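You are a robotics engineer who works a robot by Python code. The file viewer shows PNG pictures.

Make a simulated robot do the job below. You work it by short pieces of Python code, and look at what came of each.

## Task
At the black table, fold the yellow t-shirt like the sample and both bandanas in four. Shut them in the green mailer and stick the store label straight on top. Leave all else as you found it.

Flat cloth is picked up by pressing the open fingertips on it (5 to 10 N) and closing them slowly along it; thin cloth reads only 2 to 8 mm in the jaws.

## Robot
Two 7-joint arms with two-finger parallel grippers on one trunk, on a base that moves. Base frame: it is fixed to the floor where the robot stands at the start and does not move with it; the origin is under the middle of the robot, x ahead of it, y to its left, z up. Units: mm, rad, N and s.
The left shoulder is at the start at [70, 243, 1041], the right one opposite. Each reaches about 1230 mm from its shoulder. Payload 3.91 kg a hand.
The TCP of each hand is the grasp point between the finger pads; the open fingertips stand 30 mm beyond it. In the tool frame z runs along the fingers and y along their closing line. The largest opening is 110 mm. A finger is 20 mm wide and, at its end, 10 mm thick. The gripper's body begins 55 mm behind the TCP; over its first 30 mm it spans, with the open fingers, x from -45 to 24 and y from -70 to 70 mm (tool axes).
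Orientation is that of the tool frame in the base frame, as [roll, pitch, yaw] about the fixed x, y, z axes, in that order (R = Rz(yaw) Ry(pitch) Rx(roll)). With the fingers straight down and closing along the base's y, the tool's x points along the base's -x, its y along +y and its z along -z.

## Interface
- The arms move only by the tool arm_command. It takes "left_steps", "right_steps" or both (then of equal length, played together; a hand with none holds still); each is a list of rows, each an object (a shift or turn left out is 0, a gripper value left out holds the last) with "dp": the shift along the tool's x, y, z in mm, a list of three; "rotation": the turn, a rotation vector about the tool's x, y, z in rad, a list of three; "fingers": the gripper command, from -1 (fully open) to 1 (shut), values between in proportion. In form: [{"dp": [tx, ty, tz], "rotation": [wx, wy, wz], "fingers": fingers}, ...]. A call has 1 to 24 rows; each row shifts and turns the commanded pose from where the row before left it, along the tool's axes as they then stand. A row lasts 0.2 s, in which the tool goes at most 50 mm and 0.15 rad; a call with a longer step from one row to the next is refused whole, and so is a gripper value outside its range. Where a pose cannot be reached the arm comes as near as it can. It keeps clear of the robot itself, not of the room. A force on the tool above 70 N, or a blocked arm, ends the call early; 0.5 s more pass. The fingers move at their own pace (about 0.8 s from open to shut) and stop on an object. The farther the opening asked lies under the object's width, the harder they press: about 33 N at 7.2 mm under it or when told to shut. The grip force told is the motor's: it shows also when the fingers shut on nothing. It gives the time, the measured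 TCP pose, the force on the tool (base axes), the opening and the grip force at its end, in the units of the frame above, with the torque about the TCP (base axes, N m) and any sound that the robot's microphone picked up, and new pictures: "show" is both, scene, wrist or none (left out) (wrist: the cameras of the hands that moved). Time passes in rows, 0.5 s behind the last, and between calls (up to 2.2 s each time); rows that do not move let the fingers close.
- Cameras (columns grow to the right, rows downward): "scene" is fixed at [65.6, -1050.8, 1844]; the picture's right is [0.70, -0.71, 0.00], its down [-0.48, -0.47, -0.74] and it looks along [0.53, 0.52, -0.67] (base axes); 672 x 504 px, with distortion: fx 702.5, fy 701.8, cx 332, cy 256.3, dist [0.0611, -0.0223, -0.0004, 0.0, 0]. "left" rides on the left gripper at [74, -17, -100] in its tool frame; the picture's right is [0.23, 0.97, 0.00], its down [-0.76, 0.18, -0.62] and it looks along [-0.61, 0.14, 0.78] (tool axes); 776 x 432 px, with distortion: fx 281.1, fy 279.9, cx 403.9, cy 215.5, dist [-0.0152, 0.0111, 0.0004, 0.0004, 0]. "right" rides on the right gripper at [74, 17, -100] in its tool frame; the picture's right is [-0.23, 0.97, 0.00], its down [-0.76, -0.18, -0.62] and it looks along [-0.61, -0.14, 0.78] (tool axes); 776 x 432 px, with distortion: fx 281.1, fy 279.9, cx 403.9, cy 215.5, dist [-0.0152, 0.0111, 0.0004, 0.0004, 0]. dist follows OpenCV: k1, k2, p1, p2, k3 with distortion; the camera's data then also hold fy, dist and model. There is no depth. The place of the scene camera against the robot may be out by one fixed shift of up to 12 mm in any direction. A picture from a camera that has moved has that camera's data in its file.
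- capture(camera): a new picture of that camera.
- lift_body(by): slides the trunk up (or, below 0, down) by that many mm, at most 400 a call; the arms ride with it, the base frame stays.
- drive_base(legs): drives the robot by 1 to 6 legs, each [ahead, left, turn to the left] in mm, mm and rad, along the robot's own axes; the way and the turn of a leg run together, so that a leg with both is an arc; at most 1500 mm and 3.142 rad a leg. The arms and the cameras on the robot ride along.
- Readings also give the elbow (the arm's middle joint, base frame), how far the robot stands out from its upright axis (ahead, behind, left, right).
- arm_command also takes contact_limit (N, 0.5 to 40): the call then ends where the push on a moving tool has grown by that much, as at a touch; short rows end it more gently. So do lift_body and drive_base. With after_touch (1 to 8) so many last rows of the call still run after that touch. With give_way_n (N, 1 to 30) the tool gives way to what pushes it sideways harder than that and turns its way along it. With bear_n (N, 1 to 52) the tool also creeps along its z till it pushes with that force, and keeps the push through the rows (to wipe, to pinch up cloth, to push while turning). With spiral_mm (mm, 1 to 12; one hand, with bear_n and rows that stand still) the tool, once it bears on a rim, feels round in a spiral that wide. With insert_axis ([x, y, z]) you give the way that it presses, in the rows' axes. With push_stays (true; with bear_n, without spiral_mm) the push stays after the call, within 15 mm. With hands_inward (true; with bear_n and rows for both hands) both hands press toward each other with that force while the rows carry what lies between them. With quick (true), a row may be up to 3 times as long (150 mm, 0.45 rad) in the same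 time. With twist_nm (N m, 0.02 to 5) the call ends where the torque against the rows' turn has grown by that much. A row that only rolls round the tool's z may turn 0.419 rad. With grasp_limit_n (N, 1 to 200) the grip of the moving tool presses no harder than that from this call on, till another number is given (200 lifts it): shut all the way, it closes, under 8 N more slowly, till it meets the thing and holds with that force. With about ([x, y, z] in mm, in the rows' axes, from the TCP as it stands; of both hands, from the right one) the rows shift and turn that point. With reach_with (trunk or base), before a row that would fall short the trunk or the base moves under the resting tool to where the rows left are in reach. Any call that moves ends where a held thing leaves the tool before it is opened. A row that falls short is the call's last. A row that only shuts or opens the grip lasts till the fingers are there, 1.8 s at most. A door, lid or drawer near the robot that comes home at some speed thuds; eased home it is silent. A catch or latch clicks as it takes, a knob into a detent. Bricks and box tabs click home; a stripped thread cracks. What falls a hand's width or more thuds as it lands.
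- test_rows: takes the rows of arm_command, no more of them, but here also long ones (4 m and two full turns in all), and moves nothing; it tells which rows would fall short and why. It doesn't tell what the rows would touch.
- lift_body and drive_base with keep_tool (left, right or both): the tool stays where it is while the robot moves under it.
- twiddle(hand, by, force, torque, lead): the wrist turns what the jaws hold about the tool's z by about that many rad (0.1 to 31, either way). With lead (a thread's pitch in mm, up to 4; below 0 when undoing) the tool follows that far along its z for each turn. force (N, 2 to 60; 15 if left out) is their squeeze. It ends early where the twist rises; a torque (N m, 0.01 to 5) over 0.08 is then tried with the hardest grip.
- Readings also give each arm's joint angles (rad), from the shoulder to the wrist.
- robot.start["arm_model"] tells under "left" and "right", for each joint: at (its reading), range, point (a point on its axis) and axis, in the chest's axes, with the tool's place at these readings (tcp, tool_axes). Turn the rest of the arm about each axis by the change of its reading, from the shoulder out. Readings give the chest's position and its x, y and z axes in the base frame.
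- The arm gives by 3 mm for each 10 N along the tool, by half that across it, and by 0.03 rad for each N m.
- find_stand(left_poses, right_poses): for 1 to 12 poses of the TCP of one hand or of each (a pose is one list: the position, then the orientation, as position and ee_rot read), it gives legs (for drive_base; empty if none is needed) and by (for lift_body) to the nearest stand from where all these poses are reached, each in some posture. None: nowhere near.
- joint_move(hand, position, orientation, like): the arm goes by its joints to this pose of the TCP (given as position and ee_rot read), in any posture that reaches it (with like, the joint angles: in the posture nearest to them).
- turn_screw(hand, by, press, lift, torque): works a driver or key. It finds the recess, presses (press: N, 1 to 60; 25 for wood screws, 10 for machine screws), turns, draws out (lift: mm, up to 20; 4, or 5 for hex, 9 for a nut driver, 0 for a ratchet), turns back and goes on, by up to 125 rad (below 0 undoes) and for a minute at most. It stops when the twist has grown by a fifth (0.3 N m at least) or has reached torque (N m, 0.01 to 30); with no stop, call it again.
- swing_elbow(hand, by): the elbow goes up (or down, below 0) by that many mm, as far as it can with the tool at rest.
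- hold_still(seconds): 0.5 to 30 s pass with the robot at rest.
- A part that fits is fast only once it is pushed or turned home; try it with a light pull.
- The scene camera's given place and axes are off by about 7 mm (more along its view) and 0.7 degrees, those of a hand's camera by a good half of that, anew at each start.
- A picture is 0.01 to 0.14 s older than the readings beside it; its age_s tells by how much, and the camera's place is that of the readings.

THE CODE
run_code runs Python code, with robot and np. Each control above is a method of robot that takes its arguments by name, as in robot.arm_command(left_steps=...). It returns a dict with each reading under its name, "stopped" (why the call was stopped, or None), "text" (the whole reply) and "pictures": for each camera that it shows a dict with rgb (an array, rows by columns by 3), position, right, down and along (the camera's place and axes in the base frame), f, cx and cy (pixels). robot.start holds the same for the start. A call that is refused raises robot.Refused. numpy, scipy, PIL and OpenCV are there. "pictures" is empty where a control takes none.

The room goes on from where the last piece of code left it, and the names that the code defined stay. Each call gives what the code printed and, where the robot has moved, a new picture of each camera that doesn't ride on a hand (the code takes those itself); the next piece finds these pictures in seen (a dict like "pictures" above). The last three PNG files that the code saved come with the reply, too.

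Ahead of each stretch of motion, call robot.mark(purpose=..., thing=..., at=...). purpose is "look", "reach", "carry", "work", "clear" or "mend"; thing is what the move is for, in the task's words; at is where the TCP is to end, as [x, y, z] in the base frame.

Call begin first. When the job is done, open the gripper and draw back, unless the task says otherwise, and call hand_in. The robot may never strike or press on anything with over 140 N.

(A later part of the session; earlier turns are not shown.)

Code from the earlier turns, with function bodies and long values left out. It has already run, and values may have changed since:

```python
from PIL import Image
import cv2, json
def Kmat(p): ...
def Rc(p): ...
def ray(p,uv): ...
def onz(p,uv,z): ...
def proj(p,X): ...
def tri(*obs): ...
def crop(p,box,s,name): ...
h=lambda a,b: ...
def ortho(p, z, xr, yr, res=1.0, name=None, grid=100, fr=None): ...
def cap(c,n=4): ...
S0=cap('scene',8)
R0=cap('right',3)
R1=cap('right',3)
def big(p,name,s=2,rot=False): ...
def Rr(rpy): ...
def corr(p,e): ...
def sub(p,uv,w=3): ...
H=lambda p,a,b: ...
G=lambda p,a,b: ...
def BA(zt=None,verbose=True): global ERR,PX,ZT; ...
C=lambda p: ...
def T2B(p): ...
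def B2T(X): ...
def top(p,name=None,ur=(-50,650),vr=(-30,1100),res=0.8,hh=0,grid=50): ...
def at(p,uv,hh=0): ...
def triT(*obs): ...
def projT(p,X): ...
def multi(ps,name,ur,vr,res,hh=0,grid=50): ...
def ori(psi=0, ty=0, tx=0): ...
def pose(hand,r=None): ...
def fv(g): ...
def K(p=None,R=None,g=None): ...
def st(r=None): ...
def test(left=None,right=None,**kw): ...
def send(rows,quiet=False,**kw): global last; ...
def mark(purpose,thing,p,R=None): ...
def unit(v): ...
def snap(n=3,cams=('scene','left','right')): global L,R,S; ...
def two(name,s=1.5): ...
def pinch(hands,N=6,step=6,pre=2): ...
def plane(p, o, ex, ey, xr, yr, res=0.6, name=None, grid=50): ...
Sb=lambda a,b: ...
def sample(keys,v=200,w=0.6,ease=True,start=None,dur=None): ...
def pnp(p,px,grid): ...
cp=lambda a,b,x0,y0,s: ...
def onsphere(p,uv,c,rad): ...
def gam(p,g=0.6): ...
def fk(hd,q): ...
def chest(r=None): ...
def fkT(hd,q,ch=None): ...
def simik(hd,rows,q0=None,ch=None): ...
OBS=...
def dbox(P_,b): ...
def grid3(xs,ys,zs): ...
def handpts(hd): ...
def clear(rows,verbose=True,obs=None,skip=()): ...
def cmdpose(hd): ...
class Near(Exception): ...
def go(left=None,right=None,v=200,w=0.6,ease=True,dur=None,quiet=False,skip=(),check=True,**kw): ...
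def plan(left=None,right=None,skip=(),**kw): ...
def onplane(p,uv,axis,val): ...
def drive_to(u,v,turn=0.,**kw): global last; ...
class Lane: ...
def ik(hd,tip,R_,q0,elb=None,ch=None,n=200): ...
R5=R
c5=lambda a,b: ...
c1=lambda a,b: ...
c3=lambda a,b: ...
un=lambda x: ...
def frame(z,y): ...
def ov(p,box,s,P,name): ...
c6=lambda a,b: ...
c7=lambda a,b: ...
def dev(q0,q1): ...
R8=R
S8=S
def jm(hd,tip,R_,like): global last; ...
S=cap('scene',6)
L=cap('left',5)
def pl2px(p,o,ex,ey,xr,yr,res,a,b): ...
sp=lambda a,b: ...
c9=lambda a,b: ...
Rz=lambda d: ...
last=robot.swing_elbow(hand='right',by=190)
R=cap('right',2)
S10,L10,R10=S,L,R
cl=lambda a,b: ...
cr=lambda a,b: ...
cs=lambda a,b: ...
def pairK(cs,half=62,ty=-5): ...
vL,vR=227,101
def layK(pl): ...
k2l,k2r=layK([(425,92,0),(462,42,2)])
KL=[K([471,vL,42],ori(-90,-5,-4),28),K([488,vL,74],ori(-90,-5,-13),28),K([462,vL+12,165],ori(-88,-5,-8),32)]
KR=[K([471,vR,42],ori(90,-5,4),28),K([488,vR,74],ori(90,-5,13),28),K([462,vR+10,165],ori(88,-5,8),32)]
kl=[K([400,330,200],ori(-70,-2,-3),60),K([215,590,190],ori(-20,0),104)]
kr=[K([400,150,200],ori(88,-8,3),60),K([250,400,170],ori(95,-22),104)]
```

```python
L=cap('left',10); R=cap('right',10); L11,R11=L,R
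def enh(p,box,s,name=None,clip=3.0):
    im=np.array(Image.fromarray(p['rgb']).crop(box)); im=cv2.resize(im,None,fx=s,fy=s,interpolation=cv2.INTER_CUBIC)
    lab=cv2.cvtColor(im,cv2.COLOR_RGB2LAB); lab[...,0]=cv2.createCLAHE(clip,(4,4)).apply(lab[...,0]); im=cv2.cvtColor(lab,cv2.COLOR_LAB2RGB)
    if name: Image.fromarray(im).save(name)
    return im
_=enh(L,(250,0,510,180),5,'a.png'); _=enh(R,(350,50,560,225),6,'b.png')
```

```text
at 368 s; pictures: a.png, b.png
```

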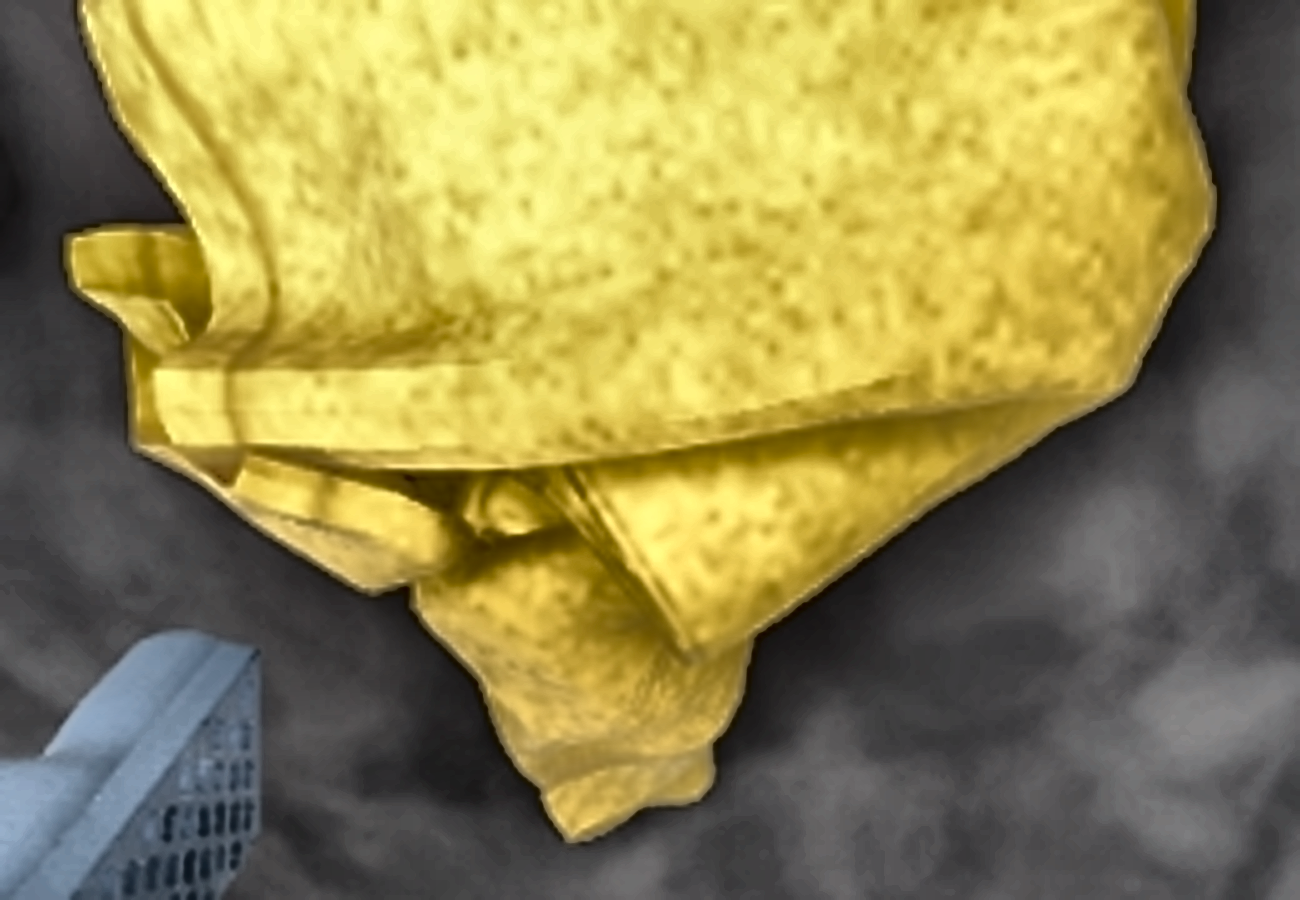

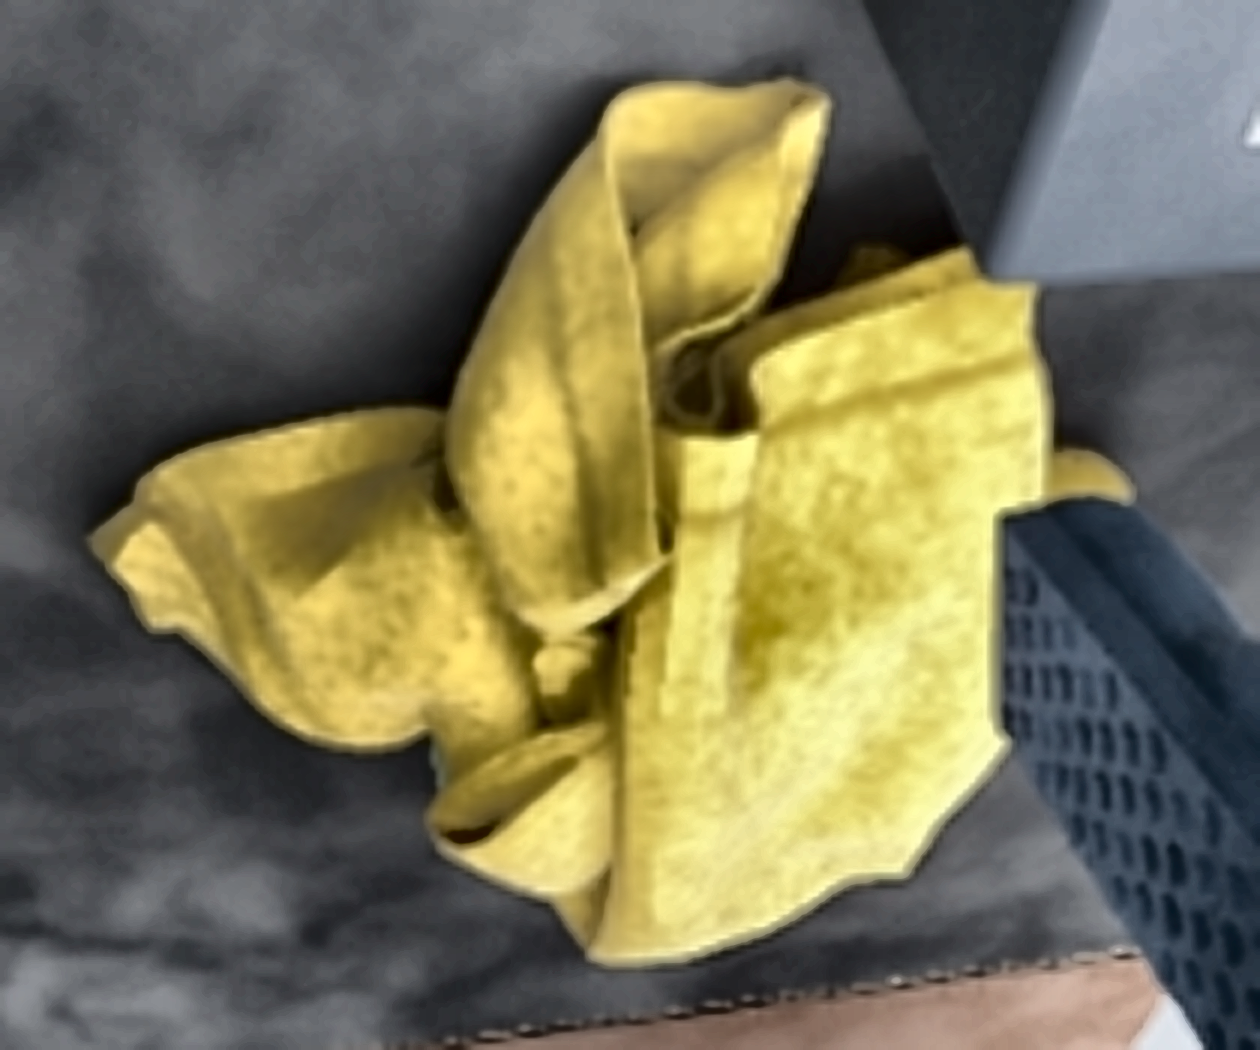

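```python
cl=lambda a,b:cp(a,b,250,0,5); cr=lambda a,b:cp(a,b,350,50,6)
for nm,l_,r_ in [('hem seam a',(155,368),(755,433)),('hem seam b',(175,443),(680,437)),('stitch',(232,405),(712,518)),('seam far',(1130,390),(600,958)),('hem2',(210,300),(755,365)),('tail',(572,840),(92,542)),('tail2',(705,795),(150,625)),
                 ('tube tip',(70,238),(828,100)),('tube b',(132,443),(610,100)),('tube top',(243,458),(665,560)),('tube top2',(440,535),(535,620)),('fold',(690,655),(432,825)),('hem3',(110,110),(950,285))]:
    print(nm,*triT((L,cl(*l_)),(R,cr(*r_))))
multi([L,R,S8,R8,R10],'a.png',(60,330),(680,960),0.8,hh=35)
```

```text
hem seam a [184.  722.8  52.5] [1.4, 1.4]
hem seam b [196.4 721.4  52.4] [1.4, 1.4]
stitch [190.8 735.8  57.1] [1.5, 1.5]
seam far [208.3 891.2  50.6] [0.4, 0.4]
hem2 [178.3 728.2  30.5] [2.1, 2.1]
tail [305.3 764.9  11. ] [0.5, 0.5]
tail2 [300.8 798.7   4. ] [0.4, 0.4]
tube tip [165.9 696.5   8.2] [1.0, 1.0]
tube b [202.3 691.8   6.4] [0.3, 0.3]
tube top [199.1 737.2  63.4] [2.3, 2.3]
tube top2 [219.9 763.5  49.1] [1.9, 1.9]
fold [244.2 807.9  61. ] [1.4, 1.4]
hem3 [147.1 720.5  27.7] [0.9, 0.9]
at 368 s; pictures: a.png
```

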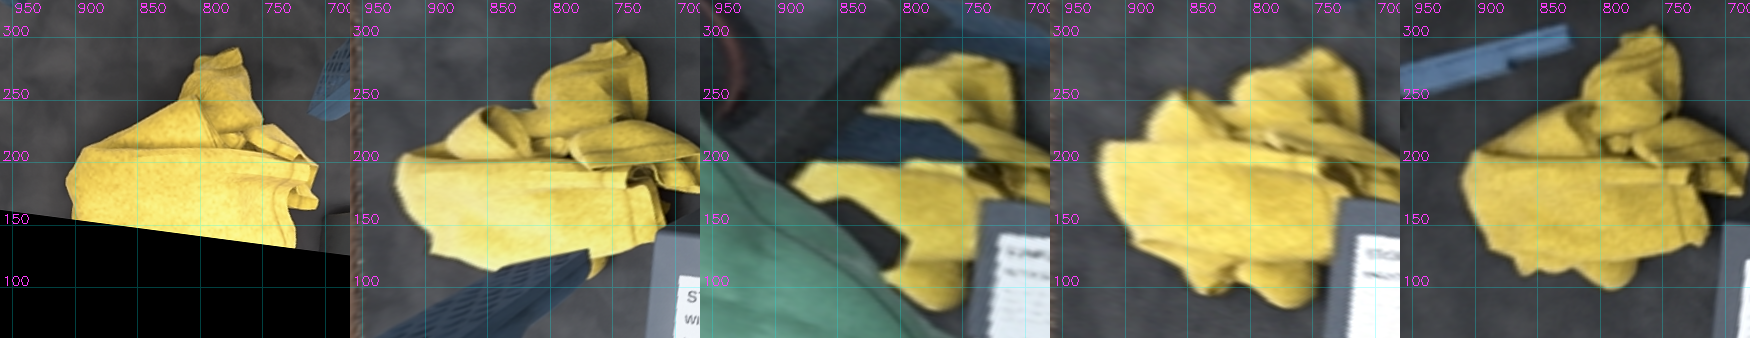

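```python
for nm,l_,r_ in [('s in',(500,362),(722,712)),('s out',(500,455),(660,712)),('small',(490,520),(545,665)),('sleeve in',(565,470),(600,738))]:
    print(nm,*triT((L,cl(*l_)),(R,cr(*r_))))
for l_ in [(430,410),(500,410),(600,410),(500,300),(500,240)]: print(l_,at(L,cl(*l_),58))
```

```text
s in [187.9 784.2  61.3] [0.2, 0.2]
s out [201.2 780.6  62.5] [1.2, 1.2]
small [218.1 774.1  51.1] [2.2, 2.2]
sleeve in [209.  791.1  57.6] [1.6, 1.6]
(430, 410) [194.5 769.7  58. ]
(500, 410) [196.1 781.8  58. ]
(600, 410) [198.4 799.   58. ]
(500, 300) [179.5 786.   58. ]
(500, 240) [171.  788.1  58. ]
at 368 s; pictures: none, as the robot has not moved
```

```python
RS=ori(-96,0)
kl=[K([196,790,110],ori(-85,0),34),K([193.5,777,70],RS,26),K([193,777,41],RS,26)]
kr=[K([270,590,200],ori(85,-35),70),K([275,570,215],ori(80,-42),60),K([278,560,222],ori(78,-46),56)]
if plan(left=kl,right=kr,v=[120,100,60],w=0.7,skip=('shirt',)):
    mark('reach','yellow t-shirt, side seam',[193,777,41],RS)
    go(left=kl,right=kr,v=[120,100,60],w=0.7,skip=('shirt',))
    snap(2); two('a.png',1.4)
```

```text
near: {} end q/elbow/min elbow h: {'left': ([1.98, 0.65, -2.13, 2.0, 1.74, -1.17, -0.45], [-6.0, 1203.0, 455.0], 455), 'right': ([1.53, 0.88, -1.36, 1.88, 1.92, -1.0, -0.45], [-68.0, 20.0, 292.0], 292)}
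14 rows: every row is in reach
l tip [192.9 780.6  40.4] z [ 0. -0. -1.] x [ 0.11  0.99 -0.  ] gap 25.9 gf 0.1 F [0.1 0.1 0.6] elb [ -11. 1205.  453.] j [1.97, 0.66, -2.13, 2.0, 1.74, -1.17, -0.46]
r tip [277.5 563.8 222.4] z [ 0.15  0.7  -0.7 ] x [-0.14 -0.68 -0.72] gap 57.1 gf 0.1 F [-0.4 -0.8  1.1] elb [-68.  21. 292.] j [1.53, 0.87, -1.36, 1.87, 1.91, -1.01, -0.44]
clock: 371.7 | left joints allow a turn about the tool's z of: [2.443, -3.491] | right joints allow a turn about the tool's z of: [4.014, -2.618] | stops so far: 1 | stopped: None | chest z 1101.0
at 372 s; pictures: scene, a.png
```

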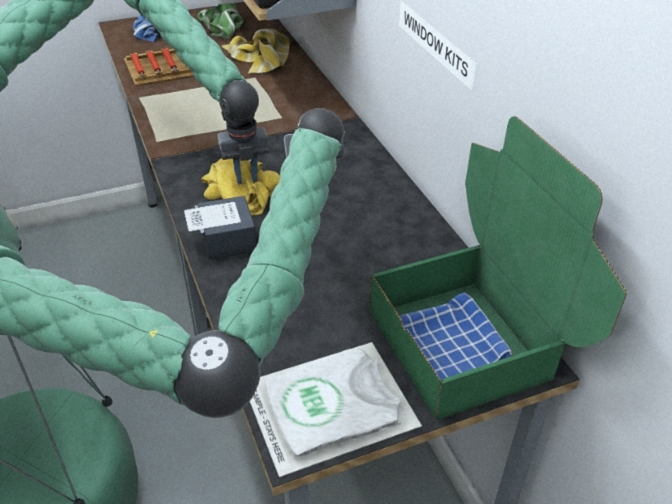

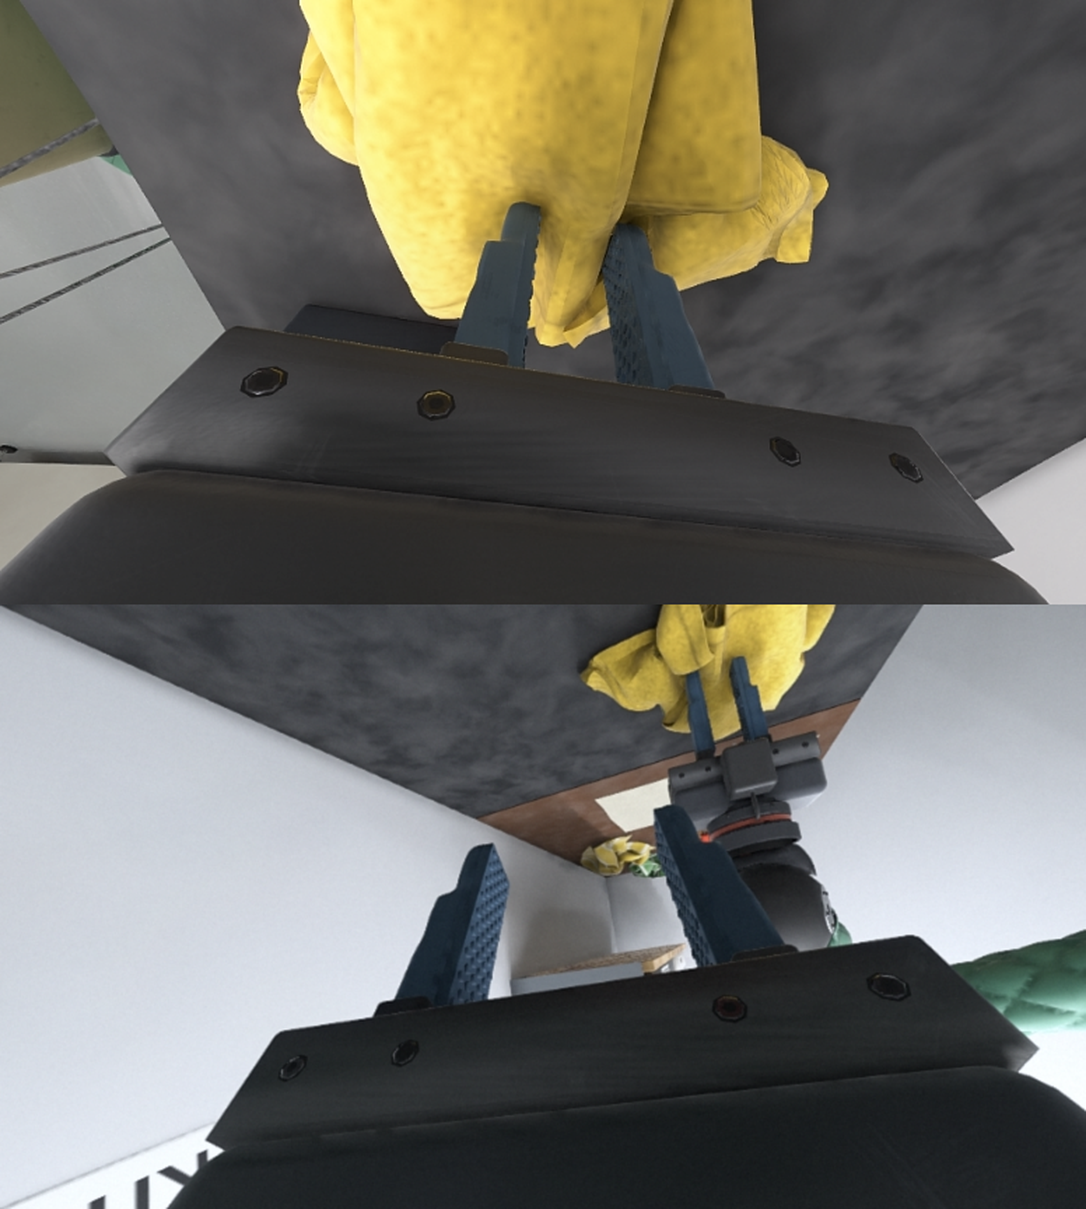

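```python
go(left=[K(None,None,12),K(None,None,0)],dur=[0.3,0.7],ease=False,skip=('shirt',))
print(last['left_finger_gap'])
del OBS['shirt']
kl=[K([200,790,120]),K([260,790,330],ori(-93,0)),K([320,760,510],ori(-90,0))]
if 1<last['left_finger_gap']<9 and plan(left=kl,v=150):
    mark('work','yellow t-shirt, lift to unfold',[320,760,510],ori(-90,0))
    go(left=kl,v=[110,160,160]); robot.hold_still(seconds=1)
    snap(2); two('a.png',1.4)
```

```text
l tip [193.1 780.4  40.9] z [ 0. -0. -1.] x [ 0.11  0.99 -0.  ] gap 3.4 gf 33.0 F [0.1 0.3 0.3] elb [ -12. 1206.  453.] j [1.97, 0.66, -2.12, 2.0, 1.74, -1.17, -0.45]
r tip [277.5 563.4 222.3] z [ 0.15  0.7  -0.7 ] x [-0.14 -0.68 -0.72] gap 57.1 gf 0.1 F [-0.4 -0.7  1. ] elb [-68.  21. 292.] j [1.53, 0.87, -1.36, 1.87, 1.91, -1.01, -0.44]
clock: 378.8 | left joints allow a turn about the tool's z of: [2.443, -3.491] | stops so far: 1 | stopped: None | chest z 1101.0
3.4
near: {} end q/elbow/min elbow h: {'left': ([2.3, 0.45, -1.89, 1.31, 2.18, -1.75, -0.74], [-42.0, 1101.0, 621.0], 457)}
18 rows: every row is in reach
l tip [320.5 758.7 509.8] z [-0.01  0.   -1.  ] x [-0.  1.  0.] gap 3.4 gf 33.0 F [ 0.4  0.5 -0.5] elb [ -46. 1097.  624.] j [2.3, 0.44, -1.9, 1.3, 2.19, -1.76, -0.75]
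r tip [277.6 563.7 222.4] z [ 0.15  0.7  -0.7 ] x [-0.14 -0.68 -0.72] gap 57.1 gf 0.0 F [-0.3 -0.2  1.3] elb [-68.  21. 292.] j [1.54, 0.87, -1.36, 1.87, 1.91, -1.01, -0.44]
clock: 382.9 | left joints allow a turn about the tool's z of: [2.269, -4.014] | stops so far: 1 | stopped: None | chest z 1101.0
at 387 s; pictures: scene, a.png
```

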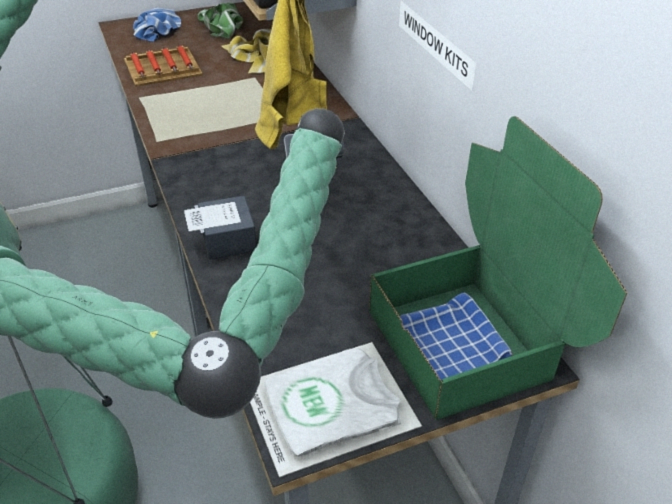

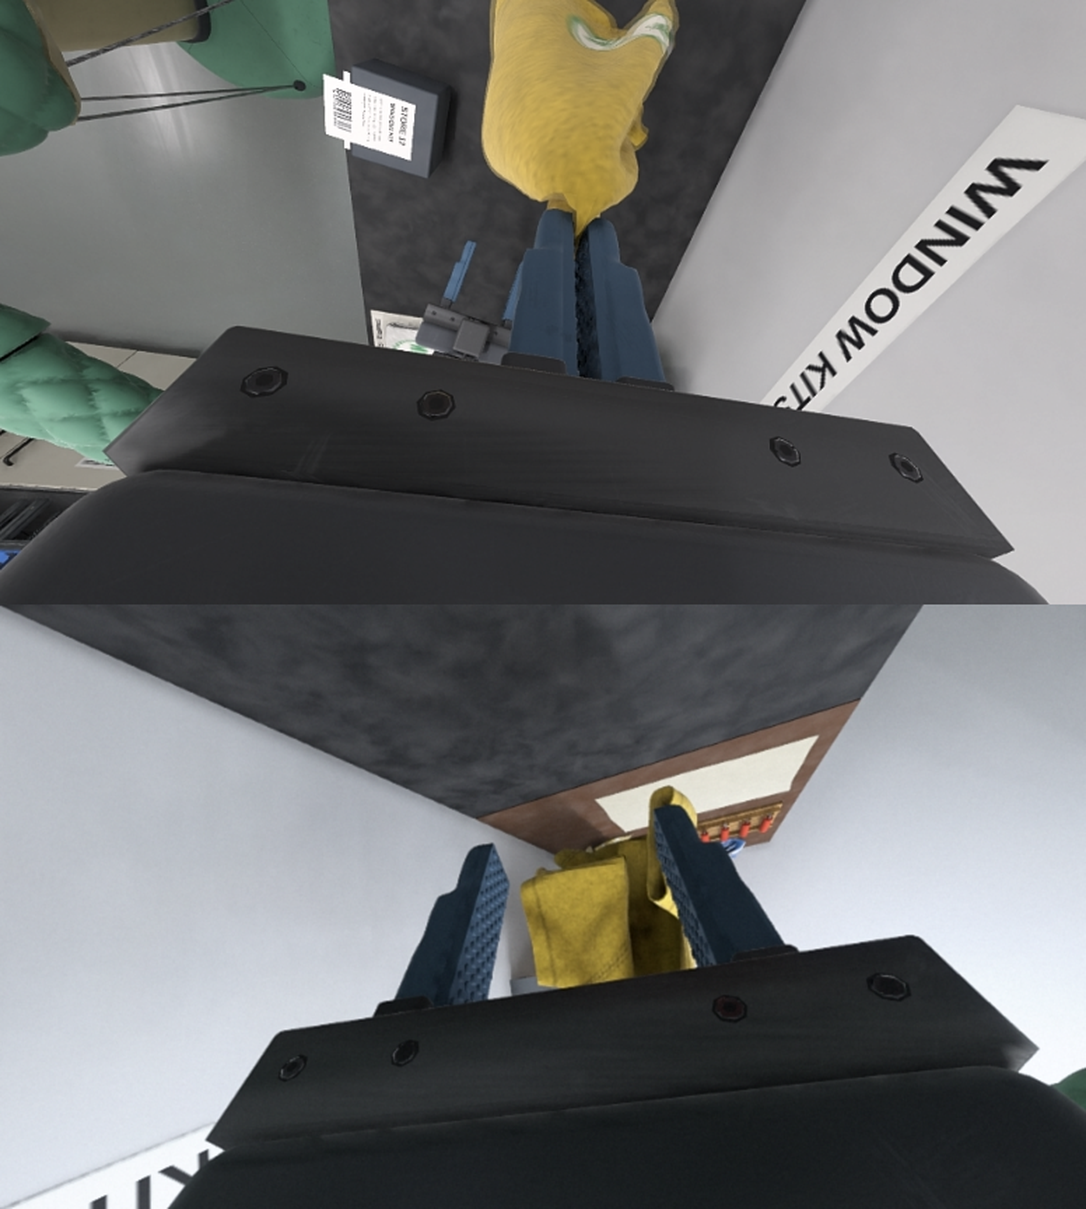

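```python
snap(5); S12,L12,R12=S,L,R
_=enh(S,(240,0,350,160),7,'a.png',2.0); _=enh(R,(355,115,520,290),6,'b.png',2.0); _=enh(L,(325,0,505,190),5,'c.png',2.0)
```

```text
at 387 s; pictures: a.png, b.png, c.png
```

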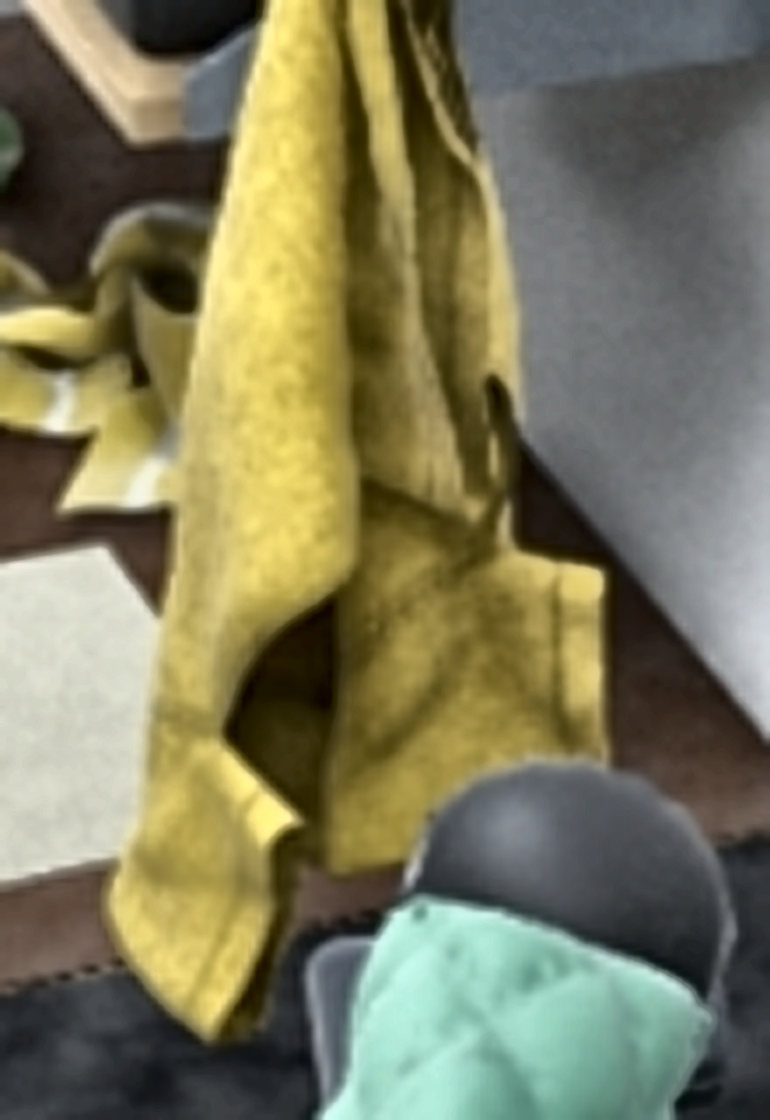

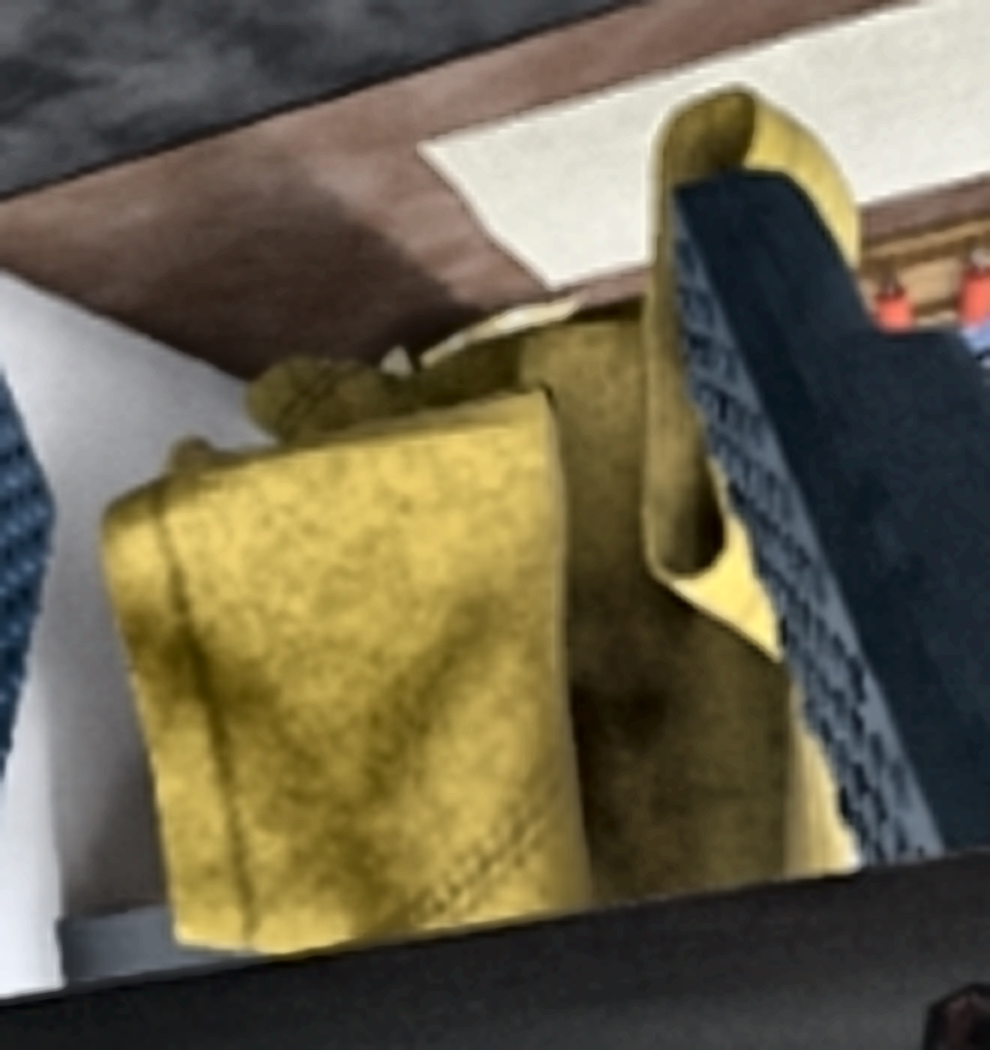

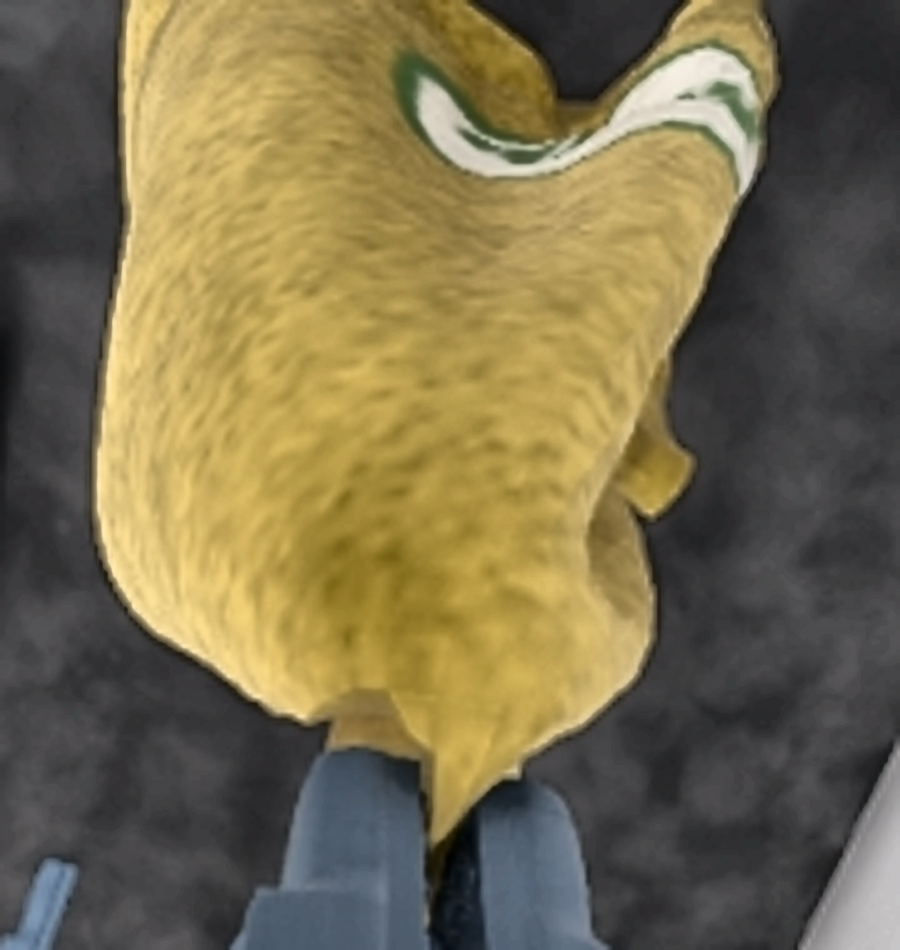

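```python
cs=lambda a,b:cp(a,b,240,0,7); cr=lambda a,b:cp(a,b,355,115,6); cl=lambda a,b:cp(a,b,325,0,5)
Q={}
for nm,s_,r_ in [('A under',(298,826),(668,580)),('A top',(215,1040),(738,90)),('A pit',(222,738),(778,660)),('A sh',(108,900),(858,225)),('B under',(603,570),(178,942)),('B fold',(330,870),(548,393)),('B st',(558,565),(252,950))]:
    Q[nm],e=triT((S,cs(*s_)),(R,cr(*r_))); print(nm,Q[nm],e)
print(triT((L,cl(680,490)),(R,cr(178,942))),triT((L,cl(680,490)),(R,cr(110,510))))
_=top(R5 if False else S0,'a.png',(-20,310),(-20,250),0.3,hh=15)
for n_ in ('R1','R0'): print(n_)
multi([R1,R0,R8],'a.png',(0,300),(0,240),0.45,hh=15)
```

```text
A under [272.5 717.5 234.9] [0.2, 0.2]
A top [247.4 744.2 144.1] [0.5, 0.5]
A pit [259.8 752.7 250.5] [0.3, 0.3]
A sh [232.7 819.3 156.4] [2.9, 2.9]
B under [388.2 745.2 287.9] [0.2, 0.2]
B fold [296.  761.8 188.7] [0.4, 0.4]
B st [373.2 747.4 291.6] [0.1, 0.1]
(array([388. , 747.4, 287.6]), [1.5, 1.5]) (array([396.3, 733.3, 200.4]), [11.9, 11.9])
R1
R0
at 387 s; pictures: a.png
```

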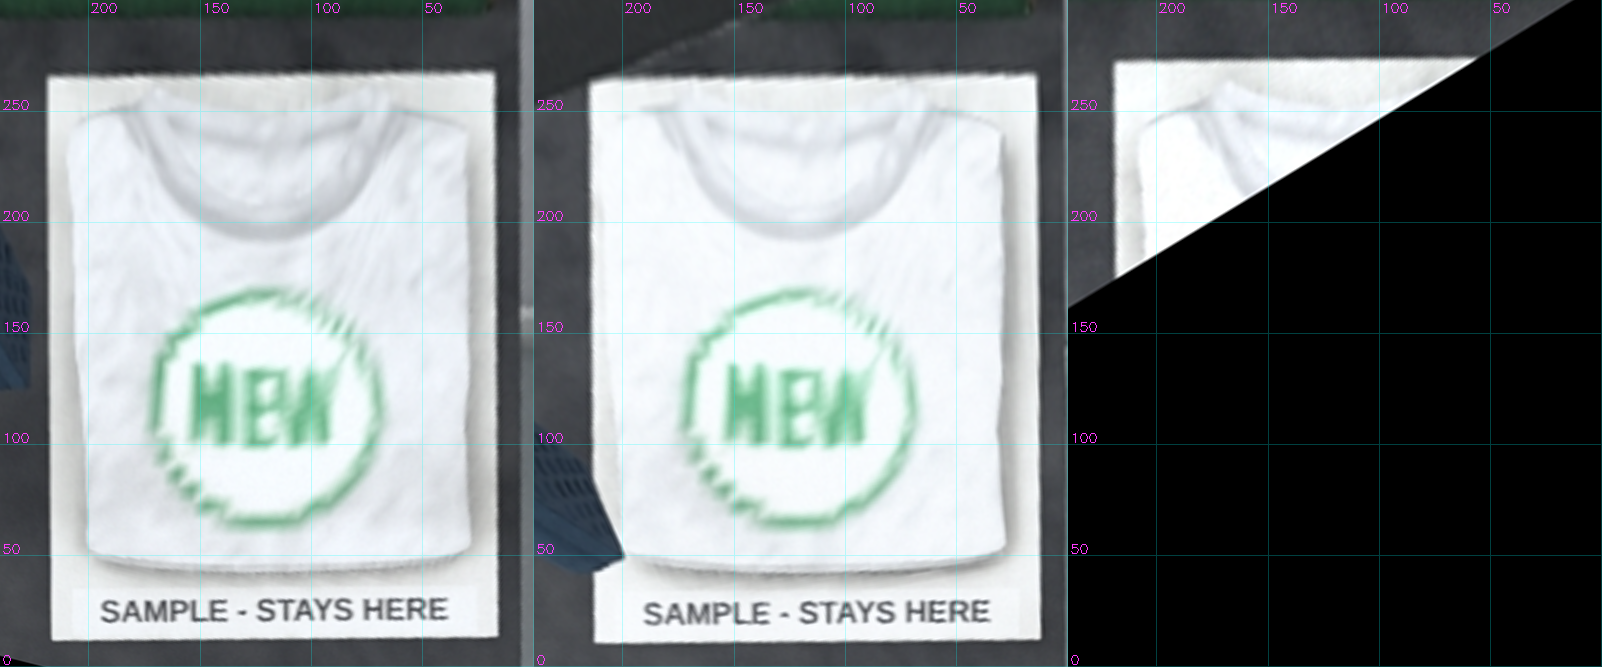

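```python
At=Q['A top']; dS=un(Q['A sh']-At); dU=un(Q['A under']-At)
RG=ori(88,-76); tipG=At+32*dS+20*dU; print(tipG)
kr=[K([262,660,200],ori(84,-64),60),K(tipG-62*RG[:,2],RG,58)]
if plan(right=kr+[K(tipG,RG,56)],v=110,w=0.5):
    mark('reach','yellow t-shirt, sleeve',tipG,RG)
    go(right=kr,v=110,w=0.5); snap(2); two('a.png',1.3); ov(R,(300,0,560,280),4,{'At':At,'sh':Q['A sh'],'un':Q['A under'],'g':tipG,'g+':tipG+28*RG[:,1],'g-':tipG-28*RG[:,1]},'b.png')
```

```text
[246.45774275 769.75243486 167.72473998]
near: {('right', 'upper', 'table'): (56, 11), ('right', 'fore', 'table'): (56, 11)} end q/elbow/min elbow h: {'right': ([1.21, 0.62, -1.24, 1.85, 2.05, -0.58, -0.75], [-4.0, 125.0, 146.0], 146)}
11 rows: every row is in reach
l tip [320.3 758.5 509.7] z [-0.01  0.   -1.  ] x [0. 1. 0.] gap 3.4 gf 32.8 F [ 0.2  0.3 -0.2] elb [ -46. 1097.  625.] j [2.3, 0.44, -1.9, 1.31, 2.19, -1.76, -0.75]
r tip [245.4 709.5 183.3] z [ 0.04  0.97 -0.24] x [-0.01 -0.24 -0.97] gap 57.1 gf 0.0 F [-1.6  0.3  3.2] elb [-39.  83. 148.] j [1.18, 0.72, -1.18, 1.89, 2.12, -0.64, -0.81]
clock: 389.5 | right joints allow a turn about the tool's z of: [4.363, -2.269] | stops so far: 1 | stopped: None | chest z 1101.8
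at 390 s; pictures: scene, a.png, b.png
```

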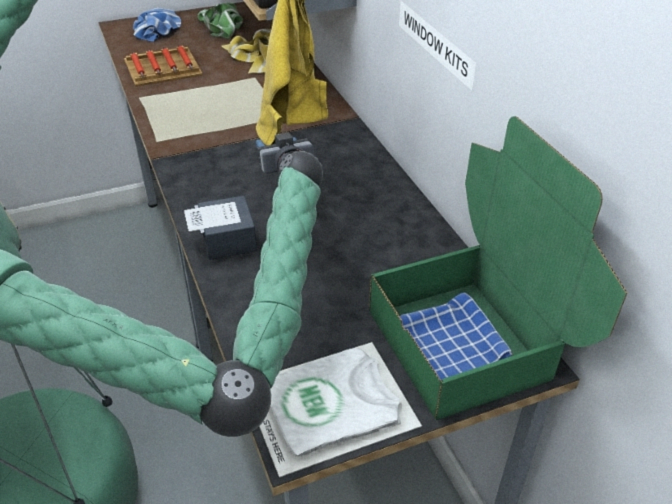

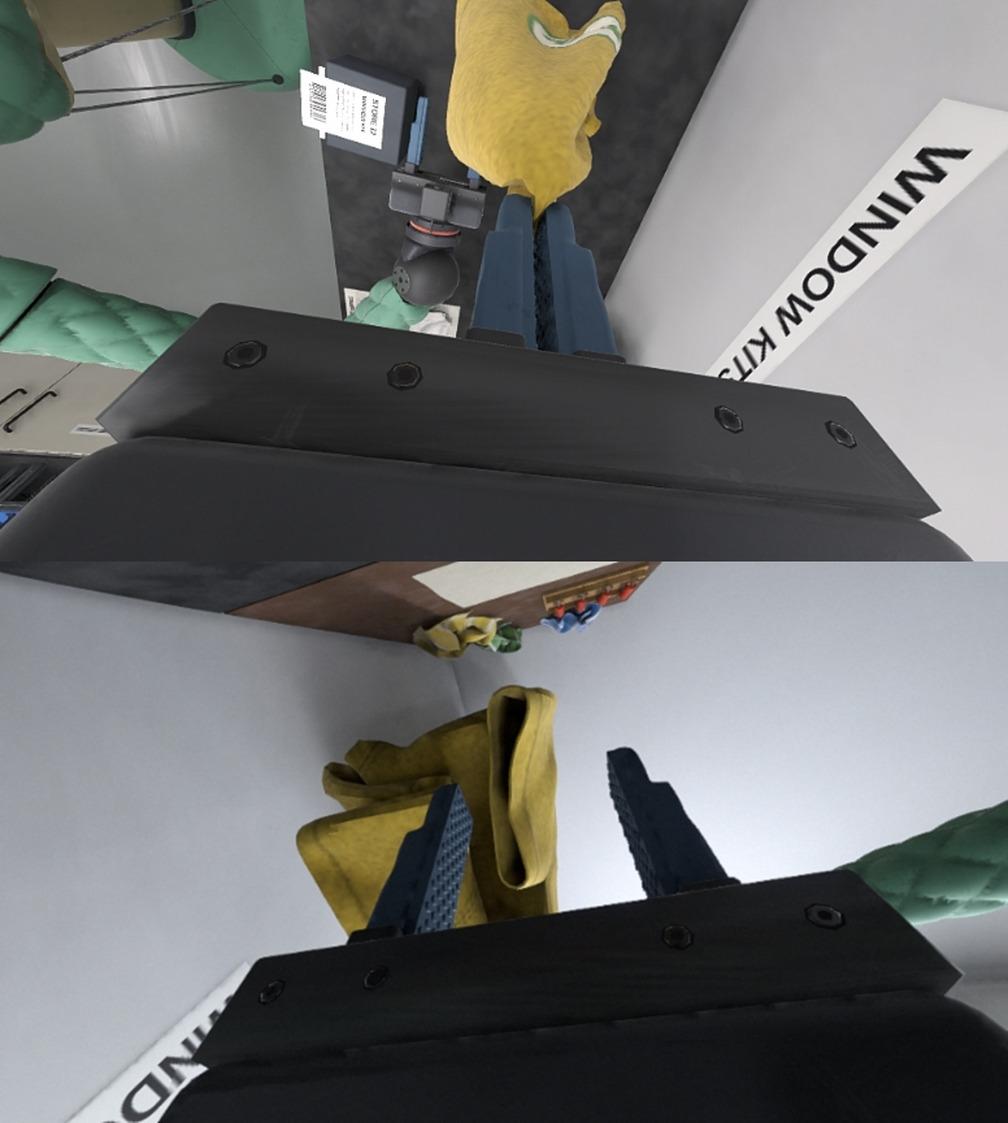

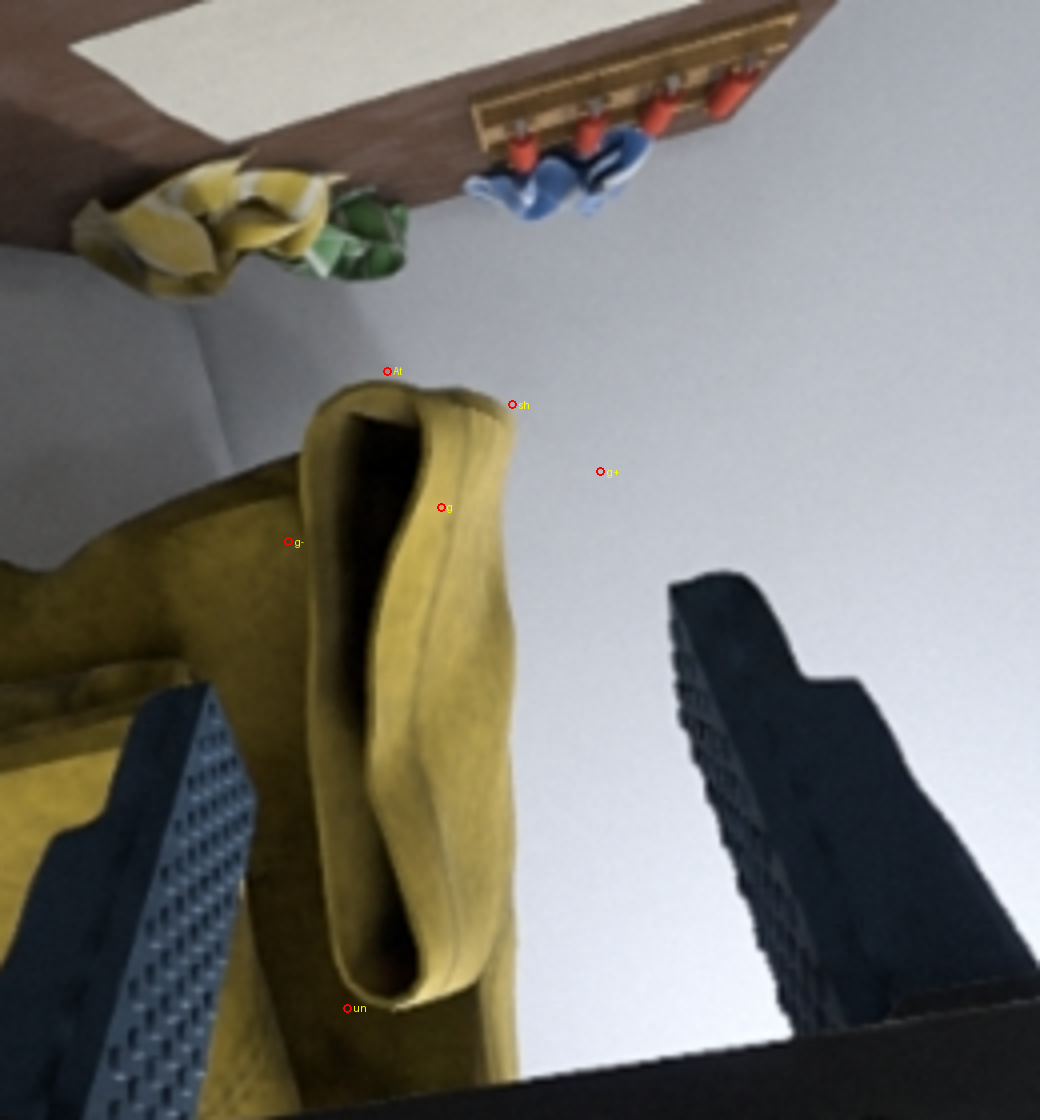

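```python
go(right=[K(tipG+np.array([3,3,-1]),RG,56)],v=80,quiet=True)
go(right=[K(None,None,22),K(None,None,0)],dur=[0.5,0.7],ease=False)
kr=[K([275,690,270],ori(70,-50)),K([310,600,420],ori(25,-15,3)),K([325,560,510],ori(-25,-8)),K([330,555,535],ori(-55,-8)),K(),K()]
kl=[K([325,790,490]),K([330,810,420]),K([330,780,330],ori(-80,-15)),K([330,745,280],ori(-75,-30)),K([330,748,278],None,46),K([285,750,255],ori(-62,-68),60)]
ok=plan(left=kl,right=kr,v=140,w=0.62)
```

```text
l tip [320.4 759.1 509.5] z [-0.01  0.   -1.  ] x [0. 1. 0.] gap 3.4 gf 32.7 F [ 0.1  0.3 -0.2] elb [ -47. 1096.  624.] j [2.3, 0.44, -1.9, 1.31, 2.19, -1.76, -0.75]
r tip [249.5 772.3 166.2] z [ 0.03  0.97 -0.24] x [-0.   -0.24 -0.97] gap 2.7 gf 32.5 F [-1.7  0.4  3.1] elb [ -8. 128. 141.] j [1.2, 0.62, -1.23, 1.84, 2.05, -0.59, -0.77]
clock: 404.3 | right joints allow a turn about the tool's z of: [4.363, -2.269] | stops so far: 1 | stopped: None | chest z 1101.1
near: {} end q/elbow/min elbow h: {'left': ([1.91, 0.99, -1.89, 2.03, 1.94, -0.27, -0.25], [-111.0, 1332.0, 393.0], 393), 'right': ([2.29, 0.38, -1.83, 1.26, 2.04, -1.82, 1.77], [-40.0, 247.0, 628.0], 167)}
33 rows: every row is in reach
at 405 s; pictures: scene
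```

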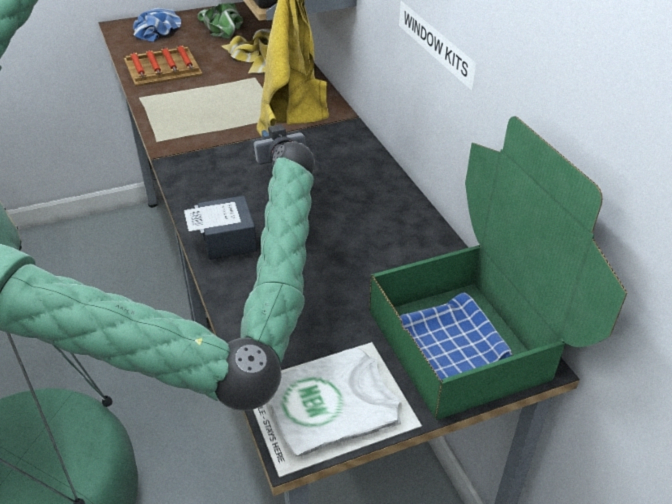

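```python
if ok and 1<last['right_finger_gap']<8:
    mark('work','yellow t-shirt, hang by the sleeve',[330,555,535],ori(-55,-8))
    go(left=kl,right=kr,v=140,w=0.62,dur=[0,0,0,0,0.6,0]); robot.hold_still(seconds=1.5)
    snap(3); two('a.png',1.4); _=enh(S,(270,0,400,250),5,'b.png',2.0)
```

```text
l tip [286.5 749.7 255.1] z [ 0.44 -0.82 -0.37] x [-0.17  0.33 -0.93] gap 58.9 gf 0.1 F [0.5 0.3 0. ] elb [-115. 1329.  395.] j [1.91, 0.99, -1.89, 2.03, 1.92, -0.28, -0.24]
r tip [331.1 555.6 535.4] z [ 0.07 -0.11 -0.99] x [-0.57  0.81 -0.14] gap 2.7 gf 33.0 F [-0.1  0.1 -0.6] elb [-46. 241. 628.] j [2.29, 0.39, -1.84, 1.25, 2.05, -1.82, 1.76]
clock: 413.2 | left joints allow a turn about the tool's z of: [2.793, -4.014] | right joints allow a turn about the tool's z of: [1.571, -4.712] | stops so far: 1 | stopped: None | chest z 1101.5
at 421 s; pictures: scene, a.png, b.png
```

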